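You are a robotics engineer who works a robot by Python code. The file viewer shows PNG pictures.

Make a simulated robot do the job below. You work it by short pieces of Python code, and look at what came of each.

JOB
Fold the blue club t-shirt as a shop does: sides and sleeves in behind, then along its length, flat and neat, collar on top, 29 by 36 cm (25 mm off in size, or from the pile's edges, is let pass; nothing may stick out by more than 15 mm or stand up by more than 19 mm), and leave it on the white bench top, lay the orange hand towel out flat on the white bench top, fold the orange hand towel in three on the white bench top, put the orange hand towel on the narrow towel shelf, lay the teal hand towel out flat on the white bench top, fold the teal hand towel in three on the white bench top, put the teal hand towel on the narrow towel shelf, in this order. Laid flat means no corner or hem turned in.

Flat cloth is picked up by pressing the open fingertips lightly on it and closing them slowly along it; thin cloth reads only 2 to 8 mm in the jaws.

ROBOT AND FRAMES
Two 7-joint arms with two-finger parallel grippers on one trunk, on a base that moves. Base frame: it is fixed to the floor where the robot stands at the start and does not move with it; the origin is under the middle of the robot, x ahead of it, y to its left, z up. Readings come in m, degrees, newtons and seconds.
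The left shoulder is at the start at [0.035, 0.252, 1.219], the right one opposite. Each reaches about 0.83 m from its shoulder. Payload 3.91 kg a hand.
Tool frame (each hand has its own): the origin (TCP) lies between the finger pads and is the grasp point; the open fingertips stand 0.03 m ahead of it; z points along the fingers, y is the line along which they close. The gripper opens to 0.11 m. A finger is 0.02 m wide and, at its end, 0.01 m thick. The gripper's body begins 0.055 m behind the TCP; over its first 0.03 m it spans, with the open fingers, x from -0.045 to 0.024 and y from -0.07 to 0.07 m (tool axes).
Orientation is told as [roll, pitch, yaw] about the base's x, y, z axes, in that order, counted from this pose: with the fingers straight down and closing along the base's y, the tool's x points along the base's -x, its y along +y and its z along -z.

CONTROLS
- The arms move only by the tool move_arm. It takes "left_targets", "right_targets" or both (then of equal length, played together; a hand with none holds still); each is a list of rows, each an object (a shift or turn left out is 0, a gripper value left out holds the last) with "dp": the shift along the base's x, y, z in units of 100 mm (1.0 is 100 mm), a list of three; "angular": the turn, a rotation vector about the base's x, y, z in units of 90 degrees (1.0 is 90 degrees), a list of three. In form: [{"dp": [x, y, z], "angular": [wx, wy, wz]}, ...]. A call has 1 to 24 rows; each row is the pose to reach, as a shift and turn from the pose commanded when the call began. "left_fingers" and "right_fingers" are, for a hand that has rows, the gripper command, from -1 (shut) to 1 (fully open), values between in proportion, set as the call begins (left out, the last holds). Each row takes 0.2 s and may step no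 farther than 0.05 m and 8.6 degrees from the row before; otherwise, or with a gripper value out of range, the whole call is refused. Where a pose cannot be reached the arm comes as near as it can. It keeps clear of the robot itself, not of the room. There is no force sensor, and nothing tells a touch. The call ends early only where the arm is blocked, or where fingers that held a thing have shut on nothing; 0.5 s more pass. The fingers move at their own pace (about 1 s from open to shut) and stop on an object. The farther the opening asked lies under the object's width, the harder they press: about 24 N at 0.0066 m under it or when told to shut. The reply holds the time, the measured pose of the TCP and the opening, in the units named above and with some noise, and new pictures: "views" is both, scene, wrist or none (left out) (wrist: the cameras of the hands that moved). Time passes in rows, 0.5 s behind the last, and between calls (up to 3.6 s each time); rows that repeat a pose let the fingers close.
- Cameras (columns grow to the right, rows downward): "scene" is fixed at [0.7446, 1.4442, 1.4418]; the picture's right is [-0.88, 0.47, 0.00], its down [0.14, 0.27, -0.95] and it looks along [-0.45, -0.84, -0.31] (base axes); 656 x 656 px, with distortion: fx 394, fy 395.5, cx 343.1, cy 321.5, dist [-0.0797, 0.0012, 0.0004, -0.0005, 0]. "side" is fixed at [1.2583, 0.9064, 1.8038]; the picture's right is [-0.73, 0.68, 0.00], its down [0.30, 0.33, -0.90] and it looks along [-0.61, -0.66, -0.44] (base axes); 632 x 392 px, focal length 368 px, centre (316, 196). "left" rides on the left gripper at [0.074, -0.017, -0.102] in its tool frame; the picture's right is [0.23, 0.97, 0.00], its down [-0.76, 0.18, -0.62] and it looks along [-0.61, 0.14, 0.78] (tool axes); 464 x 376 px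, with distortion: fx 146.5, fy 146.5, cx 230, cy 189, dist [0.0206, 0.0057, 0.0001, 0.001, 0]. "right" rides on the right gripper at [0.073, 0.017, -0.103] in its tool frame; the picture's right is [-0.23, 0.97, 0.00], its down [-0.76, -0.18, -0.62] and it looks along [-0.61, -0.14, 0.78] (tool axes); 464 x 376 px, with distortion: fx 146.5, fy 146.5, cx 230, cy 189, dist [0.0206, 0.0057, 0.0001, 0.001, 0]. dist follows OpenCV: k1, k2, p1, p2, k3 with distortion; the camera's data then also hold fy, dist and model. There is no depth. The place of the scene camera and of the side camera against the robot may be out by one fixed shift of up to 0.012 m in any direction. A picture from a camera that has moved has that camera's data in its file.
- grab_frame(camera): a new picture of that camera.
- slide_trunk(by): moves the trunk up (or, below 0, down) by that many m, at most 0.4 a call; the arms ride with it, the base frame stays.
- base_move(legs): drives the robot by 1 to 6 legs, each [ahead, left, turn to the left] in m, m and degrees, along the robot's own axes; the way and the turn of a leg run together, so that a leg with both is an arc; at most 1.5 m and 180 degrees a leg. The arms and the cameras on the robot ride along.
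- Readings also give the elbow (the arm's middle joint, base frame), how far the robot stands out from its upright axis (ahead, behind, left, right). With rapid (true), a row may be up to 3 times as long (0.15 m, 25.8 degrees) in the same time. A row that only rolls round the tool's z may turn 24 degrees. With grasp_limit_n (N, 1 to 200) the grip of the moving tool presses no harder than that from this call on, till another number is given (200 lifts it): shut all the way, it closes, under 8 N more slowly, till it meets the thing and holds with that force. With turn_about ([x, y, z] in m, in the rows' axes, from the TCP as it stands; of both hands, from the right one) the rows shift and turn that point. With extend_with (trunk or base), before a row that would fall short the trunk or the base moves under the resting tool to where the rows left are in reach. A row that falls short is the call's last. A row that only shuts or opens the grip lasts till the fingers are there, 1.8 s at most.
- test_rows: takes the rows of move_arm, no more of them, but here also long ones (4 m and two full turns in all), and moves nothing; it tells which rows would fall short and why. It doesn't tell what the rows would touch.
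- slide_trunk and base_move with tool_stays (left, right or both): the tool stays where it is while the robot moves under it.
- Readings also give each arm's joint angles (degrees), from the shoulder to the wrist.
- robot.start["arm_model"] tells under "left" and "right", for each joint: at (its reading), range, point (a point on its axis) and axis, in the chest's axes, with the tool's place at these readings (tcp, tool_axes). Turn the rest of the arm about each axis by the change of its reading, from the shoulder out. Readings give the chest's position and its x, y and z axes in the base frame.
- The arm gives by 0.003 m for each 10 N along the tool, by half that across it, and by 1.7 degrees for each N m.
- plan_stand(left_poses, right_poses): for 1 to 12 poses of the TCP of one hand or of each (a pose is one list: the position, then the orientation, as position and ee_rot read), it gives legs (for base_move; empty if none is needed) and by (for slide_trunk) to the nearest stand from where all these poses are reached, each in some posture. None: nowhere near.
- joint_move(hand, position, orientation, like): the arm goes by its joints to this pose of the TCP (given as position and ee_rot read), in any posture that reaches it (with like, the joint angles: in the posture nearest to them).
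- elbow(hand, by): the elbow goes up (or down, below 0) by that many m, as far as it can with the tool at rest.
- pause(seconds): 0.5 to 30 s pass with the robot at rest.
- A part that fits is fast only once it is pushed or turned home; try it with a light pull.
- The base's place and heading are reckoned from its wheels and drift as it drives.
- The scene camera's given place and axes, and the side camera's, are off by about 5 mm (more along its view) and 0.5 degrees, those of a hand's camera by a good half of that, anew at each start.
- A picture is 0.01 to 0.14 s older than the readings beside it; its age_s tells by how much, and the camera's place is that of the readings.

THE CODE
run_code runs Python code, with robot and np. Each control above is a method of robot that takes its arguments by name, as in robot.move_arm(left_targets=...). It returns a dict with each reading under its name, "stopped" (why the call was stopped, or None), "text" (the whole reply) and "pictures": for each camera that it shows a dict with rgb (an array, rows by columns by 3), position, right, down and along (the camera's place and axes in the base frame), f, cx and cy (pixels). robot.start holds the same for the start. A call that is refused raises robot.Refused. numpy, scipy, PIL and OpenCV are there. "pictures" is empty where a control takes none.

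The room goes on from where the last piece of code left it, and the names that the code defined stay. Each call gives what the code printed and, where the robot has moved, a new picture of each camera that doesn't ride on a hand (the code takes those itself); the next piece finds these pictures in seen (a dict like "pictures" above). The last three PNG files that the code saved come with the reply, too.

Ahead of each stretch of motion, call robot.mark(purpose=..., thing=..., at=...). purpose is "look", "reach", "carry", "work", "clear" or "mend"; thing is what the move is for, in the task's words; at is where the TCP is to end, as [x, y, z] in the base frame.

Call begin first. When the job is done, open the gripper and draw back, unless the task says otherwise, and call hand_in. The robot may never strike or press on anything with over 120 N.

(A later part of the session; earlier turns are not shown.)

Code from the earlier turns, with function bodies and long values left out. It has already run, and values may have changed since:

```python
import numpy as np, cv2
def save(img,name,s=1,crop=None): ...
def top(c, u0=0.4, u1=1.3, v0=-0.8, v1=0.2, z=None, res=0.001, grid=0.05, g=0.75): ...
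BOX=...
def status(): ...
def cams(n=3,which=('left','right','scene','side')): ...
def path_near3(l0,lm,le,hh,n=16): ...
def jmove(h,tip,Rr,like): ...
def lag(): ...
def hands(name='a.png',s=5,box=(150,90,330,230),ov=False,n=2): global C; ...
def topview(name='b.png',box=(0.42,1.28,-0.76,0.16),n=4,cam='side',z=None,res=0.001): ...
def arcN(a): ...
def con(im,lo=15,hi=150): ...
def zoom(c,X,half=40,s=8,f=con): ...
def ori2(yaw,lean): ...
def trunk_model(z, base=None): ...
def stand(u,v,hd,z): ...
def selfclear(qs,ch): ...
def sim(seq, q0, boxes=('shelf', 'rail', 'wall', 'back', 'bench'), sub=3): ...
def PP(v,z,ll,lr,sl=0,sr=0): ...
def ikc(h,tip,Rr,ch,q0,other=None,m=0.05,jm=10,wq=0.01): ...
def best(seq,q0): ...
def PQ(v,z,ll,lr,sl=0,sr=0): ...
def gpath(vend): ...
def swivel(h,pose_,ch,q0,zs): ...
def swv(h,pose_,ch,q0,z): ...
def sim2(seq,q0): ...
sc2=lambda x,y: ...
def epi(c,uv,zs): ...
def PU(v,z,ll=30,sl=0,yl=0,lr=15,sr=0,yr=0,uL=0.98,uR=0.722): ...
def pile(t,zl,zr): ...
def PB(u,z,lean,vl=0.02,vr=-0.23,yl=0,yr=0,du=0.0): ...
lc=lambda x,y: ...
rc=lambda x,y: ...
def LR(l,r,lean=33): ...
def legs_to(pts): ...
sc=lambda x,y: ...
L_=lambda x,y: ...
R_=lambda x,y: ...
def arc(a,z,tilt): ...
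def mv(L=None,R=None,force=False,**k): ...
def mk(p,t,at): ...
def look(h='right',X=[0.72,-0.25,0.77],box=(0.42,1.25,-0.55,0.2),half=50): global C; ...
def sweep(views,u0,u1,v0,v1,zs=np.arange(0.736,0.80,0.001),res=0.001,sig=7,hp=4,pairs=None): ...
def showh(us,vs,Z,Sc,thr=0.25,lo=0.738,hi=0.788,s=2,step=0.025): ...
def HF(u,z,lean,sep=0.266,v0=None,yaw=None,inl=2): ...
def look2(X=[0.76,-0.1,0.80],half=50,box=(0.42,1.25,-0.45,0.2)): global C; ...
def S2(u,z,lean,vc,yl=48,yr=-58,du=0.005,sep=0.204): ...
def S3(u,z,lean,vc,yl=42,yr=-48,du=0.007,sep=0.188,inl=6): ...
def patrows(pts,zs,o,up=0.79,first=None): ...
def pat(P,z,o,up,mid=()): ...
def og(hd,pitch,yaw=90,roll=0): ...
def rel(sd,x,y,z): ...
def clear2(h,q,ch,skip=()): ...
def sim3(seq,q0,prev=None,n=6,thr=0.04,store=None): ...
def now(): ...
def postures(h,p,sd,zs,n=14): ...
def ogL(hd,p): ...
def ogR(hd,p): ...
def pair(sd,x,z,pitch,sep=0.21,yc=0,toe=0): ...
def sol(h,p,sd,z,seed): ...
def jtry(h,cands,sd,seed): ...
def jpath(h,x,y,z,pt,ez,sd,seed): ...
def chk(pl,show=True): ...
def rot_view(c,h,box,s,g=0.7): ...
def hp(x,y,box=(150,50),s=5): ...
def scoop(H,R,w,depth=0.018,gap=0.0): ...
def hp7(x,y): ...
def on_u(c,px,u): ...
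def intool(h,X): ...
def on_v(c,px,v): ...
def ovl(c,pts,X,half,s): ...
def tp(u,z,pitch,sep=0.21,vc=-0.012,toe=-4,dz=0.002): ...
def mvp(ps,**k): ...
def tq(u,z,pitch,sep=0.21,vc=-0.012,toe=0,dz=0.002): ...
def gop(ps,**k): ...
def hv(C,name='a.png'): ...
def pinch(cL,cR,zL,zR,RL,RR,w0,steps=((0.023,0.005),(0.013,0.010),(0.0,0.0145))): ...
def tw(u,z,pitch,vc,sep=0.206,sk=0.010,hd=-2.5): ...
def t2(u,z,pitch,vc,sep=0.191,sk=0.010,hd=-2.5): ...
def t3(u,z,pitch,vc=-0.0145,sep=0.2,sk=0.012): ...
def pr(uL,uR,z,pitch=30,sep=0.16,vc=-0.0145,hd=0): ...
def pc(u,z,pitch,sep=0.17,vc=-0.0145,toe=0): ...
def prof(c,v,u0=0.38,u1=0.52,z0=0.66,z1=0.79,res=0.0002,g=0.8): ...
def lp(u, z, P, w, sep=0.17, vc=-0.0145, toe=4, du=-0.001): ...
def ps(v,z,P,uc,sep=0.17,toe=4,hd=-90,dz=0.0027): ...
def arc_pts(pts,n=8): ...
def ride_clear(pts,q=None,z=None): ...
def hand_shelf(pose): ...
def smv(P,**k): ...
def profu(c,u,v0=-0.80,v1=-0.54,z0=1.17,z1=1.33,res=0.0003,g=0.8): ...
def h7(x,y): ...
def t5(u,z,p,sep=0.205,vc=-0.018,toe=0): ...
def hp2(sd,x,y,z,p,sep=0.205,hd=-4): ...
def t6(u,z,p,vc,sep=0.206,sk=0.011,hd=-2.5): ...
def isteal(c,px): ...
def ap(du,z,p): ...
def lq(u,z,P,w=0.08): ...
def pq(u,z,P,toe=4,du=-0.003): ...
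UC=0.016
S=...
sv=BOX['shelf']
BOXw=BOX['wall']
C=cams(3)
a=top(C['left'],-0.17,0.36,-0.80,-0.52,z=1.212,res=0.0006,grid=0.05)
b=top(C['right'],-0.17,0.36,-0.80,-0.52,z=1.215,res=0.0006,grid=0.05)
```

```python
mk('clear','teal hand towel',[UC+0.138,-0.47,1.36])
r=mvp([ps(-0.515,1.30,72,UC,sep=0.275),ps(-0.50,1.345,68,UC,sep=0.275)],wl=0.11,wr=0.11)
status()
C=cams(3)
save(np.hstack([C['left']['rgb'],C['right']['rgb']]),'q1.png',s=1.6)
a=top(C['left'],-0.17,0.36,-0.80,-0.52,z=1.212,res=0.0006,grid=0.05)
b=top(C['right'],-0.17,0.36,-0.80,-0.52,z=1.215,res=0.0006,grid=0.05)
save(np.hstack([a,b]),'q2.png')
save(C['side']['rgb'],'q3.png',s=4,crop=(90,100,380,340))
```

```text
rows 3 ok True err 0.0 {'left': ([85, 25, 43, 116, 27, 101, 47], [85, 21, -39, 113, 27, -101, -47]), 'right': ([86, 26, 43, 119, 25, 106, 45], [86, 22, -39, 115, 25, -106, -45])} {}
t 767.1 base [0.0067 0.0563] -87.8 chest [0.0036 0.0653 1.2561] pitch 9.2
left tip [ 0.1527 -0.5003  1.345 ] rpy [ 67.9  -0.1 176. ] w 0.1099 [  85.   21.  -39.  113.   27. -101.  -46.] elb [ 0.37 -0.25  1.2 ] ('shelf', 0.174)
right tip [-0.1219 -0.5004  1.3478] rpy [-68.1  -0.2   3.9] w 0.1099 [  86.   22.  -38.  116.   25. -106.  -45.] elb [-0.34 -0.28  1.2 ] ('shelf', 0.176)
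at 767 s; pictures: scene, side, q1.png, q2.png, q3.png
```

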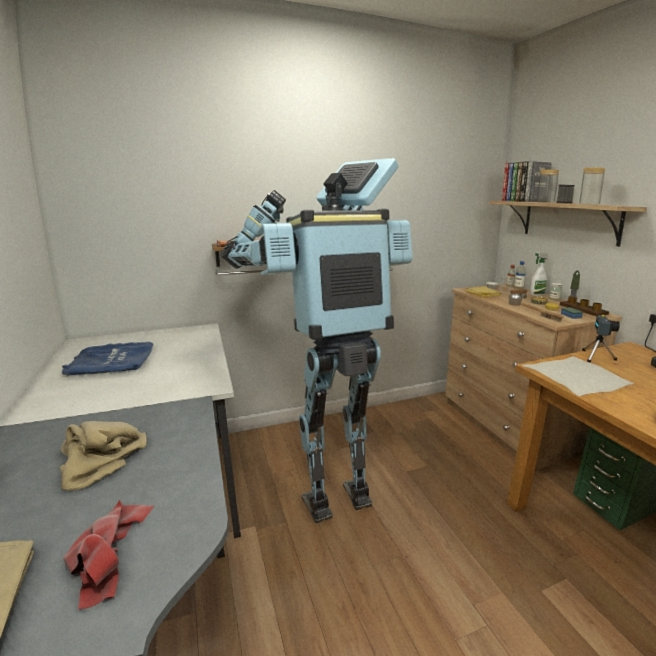

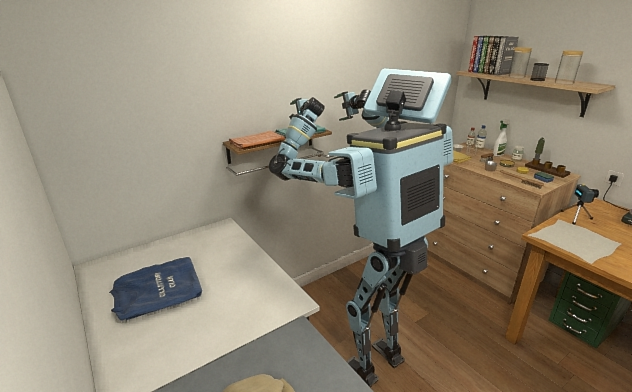

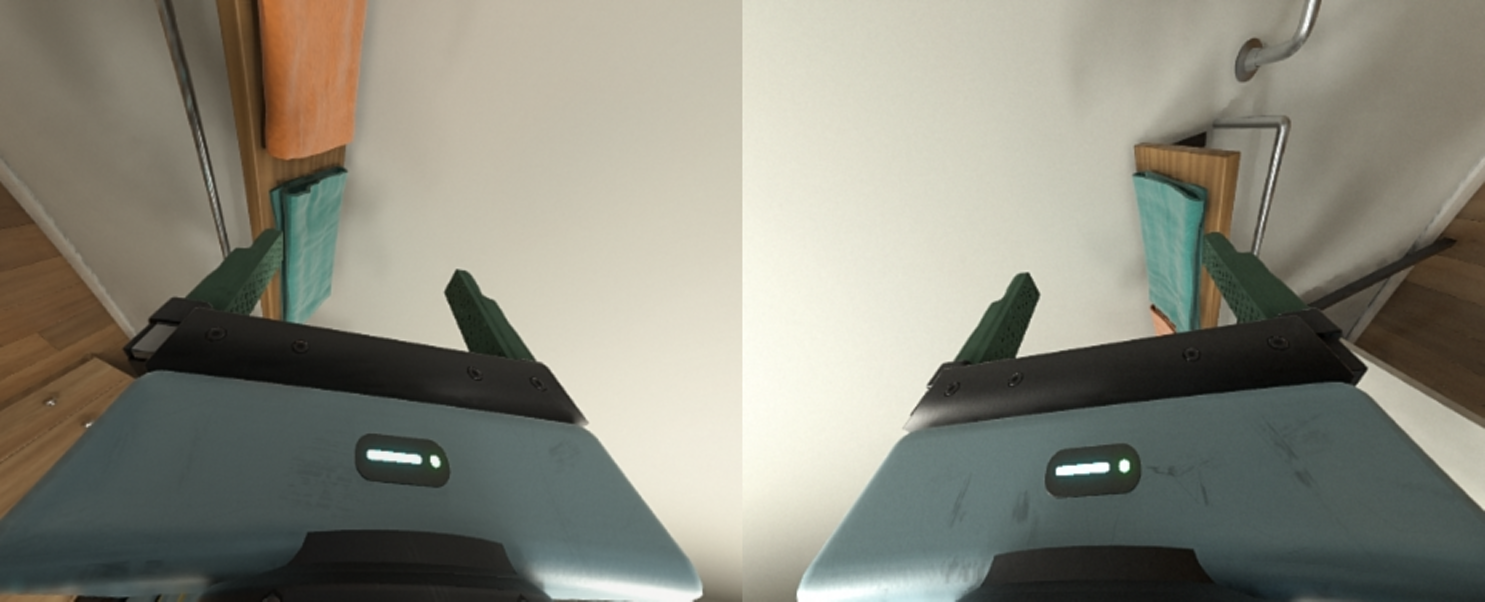

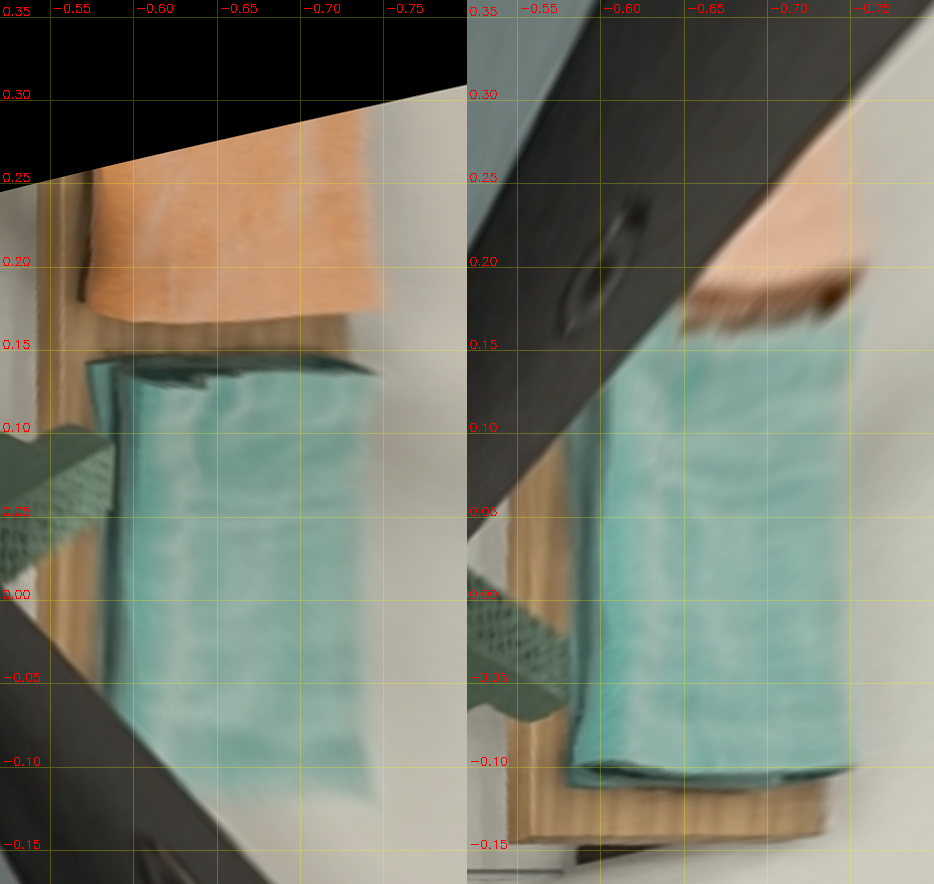

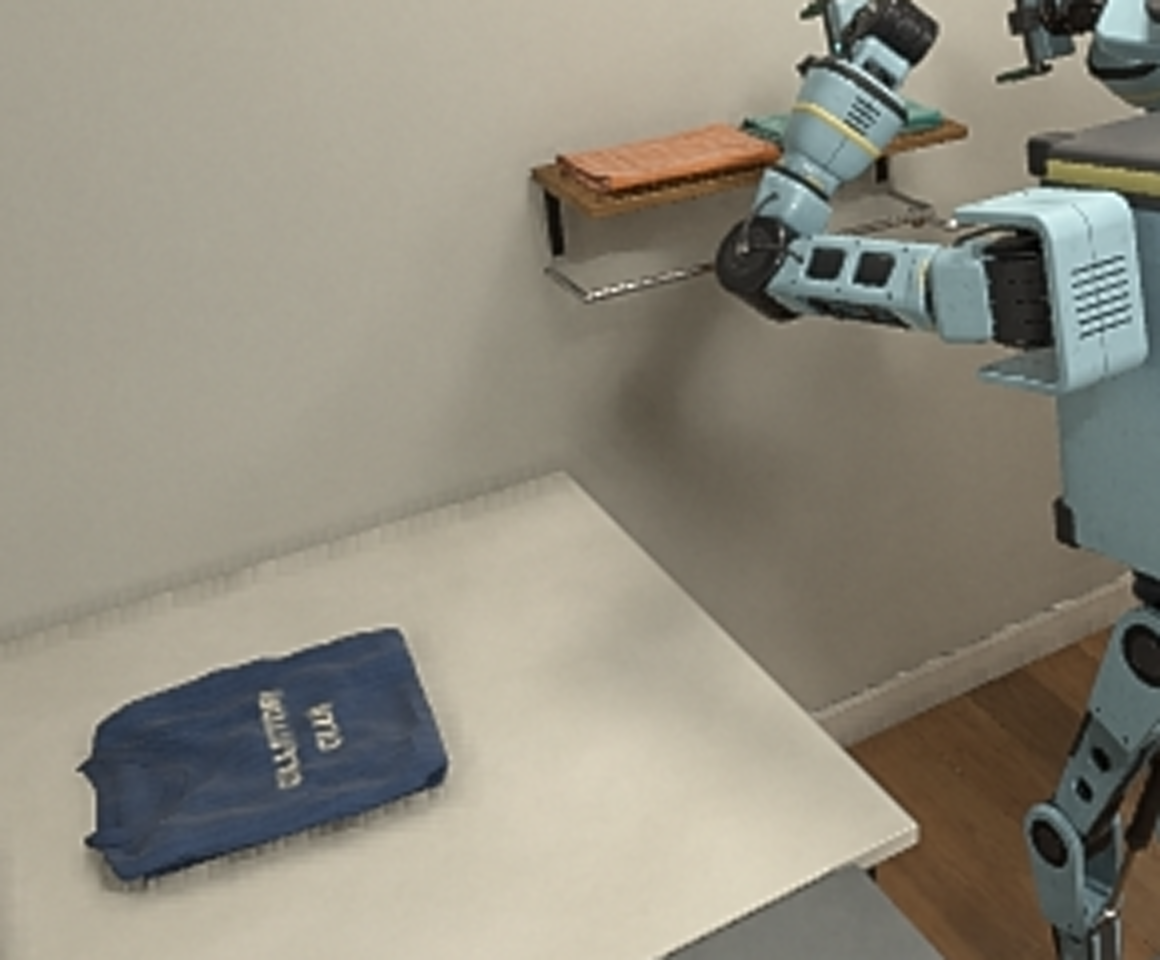

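```python
C=cams(4,('scene','side'))
s0=robot.start['pictures']
save(np.hstack([s0['scene']['rgb'],C['scene']['rgb']]),'q1.png',s=1.15)
save(np.vstack([s0['side']['rgb'],C['side']['rgb']]),'q2.png',s=1.5)
a=top(C['side'],0.70,1.25,-0.60,-0.10,z=0.762,res=0.0008,grid=0.05)
b=top(C['scene'],0.70,1.25,-0.60,-0.10,z=0.762,res=0.0008,grid=0.05)
save(np.hstack([a,b]),'q3.png')
```

```text
at 767 s; pictures: q1.png, q2.png, q3.png
```

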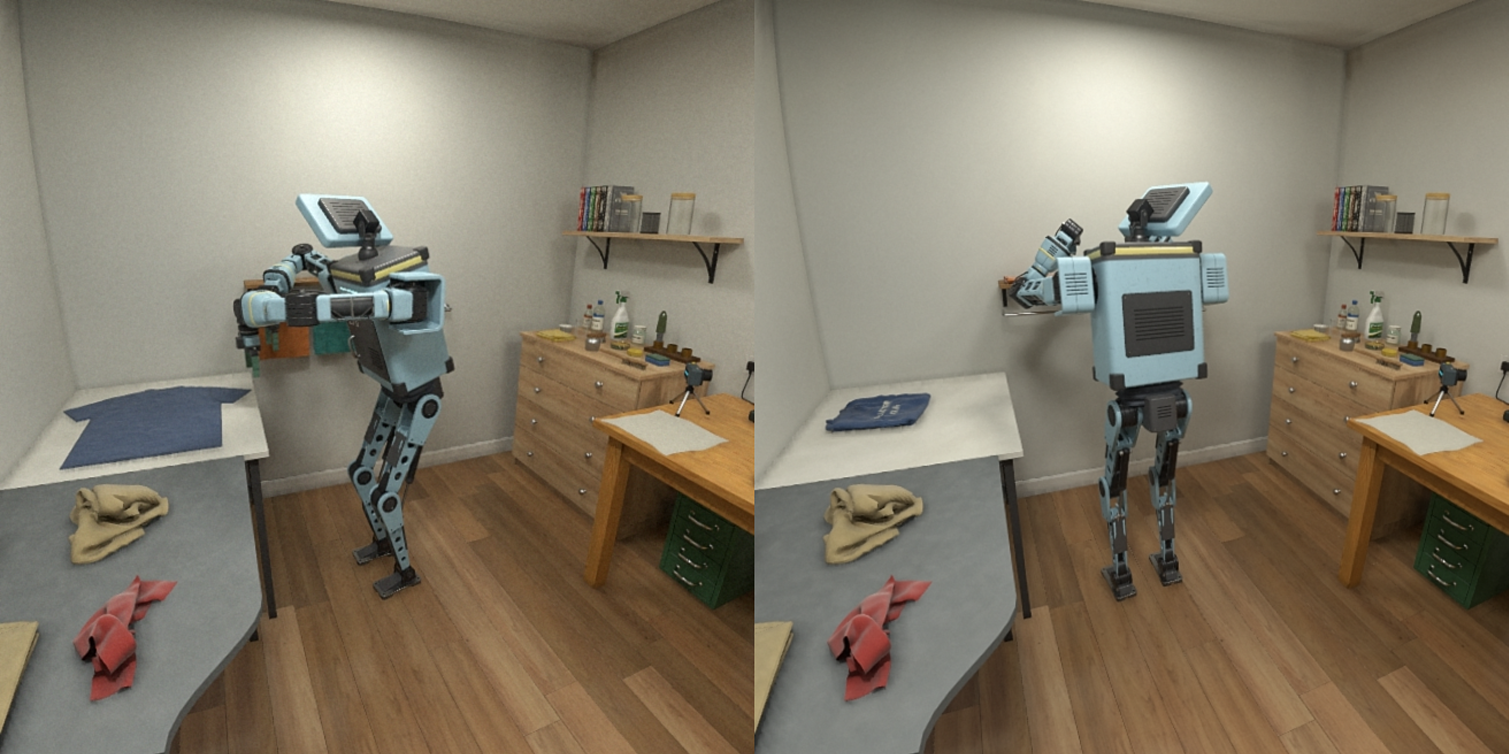

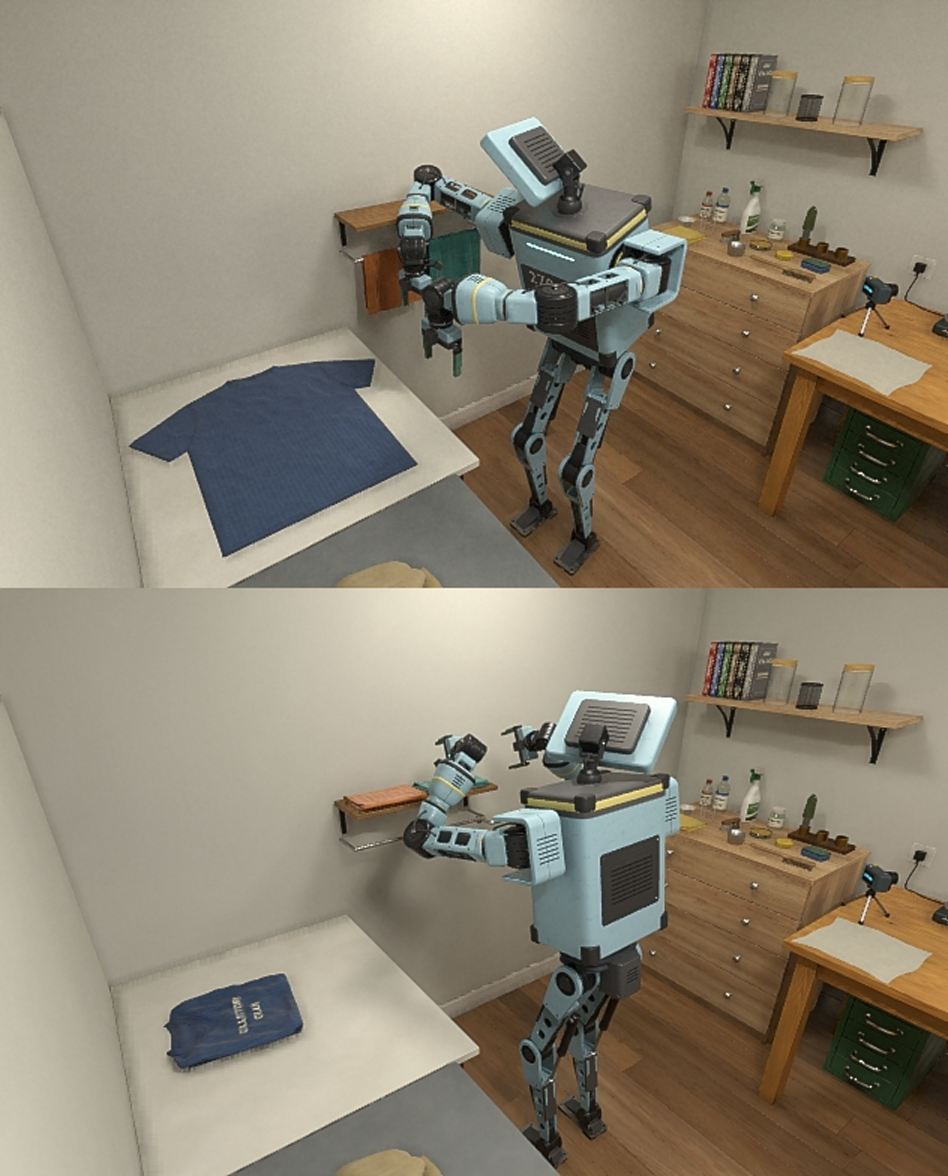

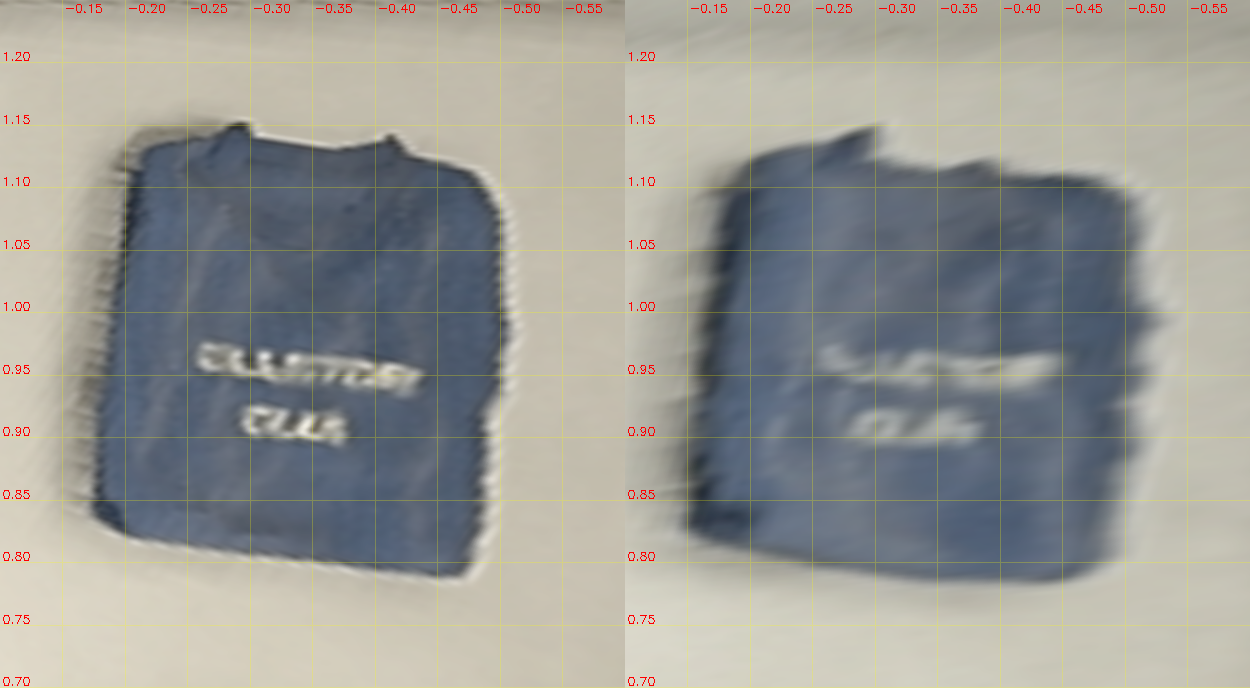

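Request:
hand_in()

```text
Handed in.
```

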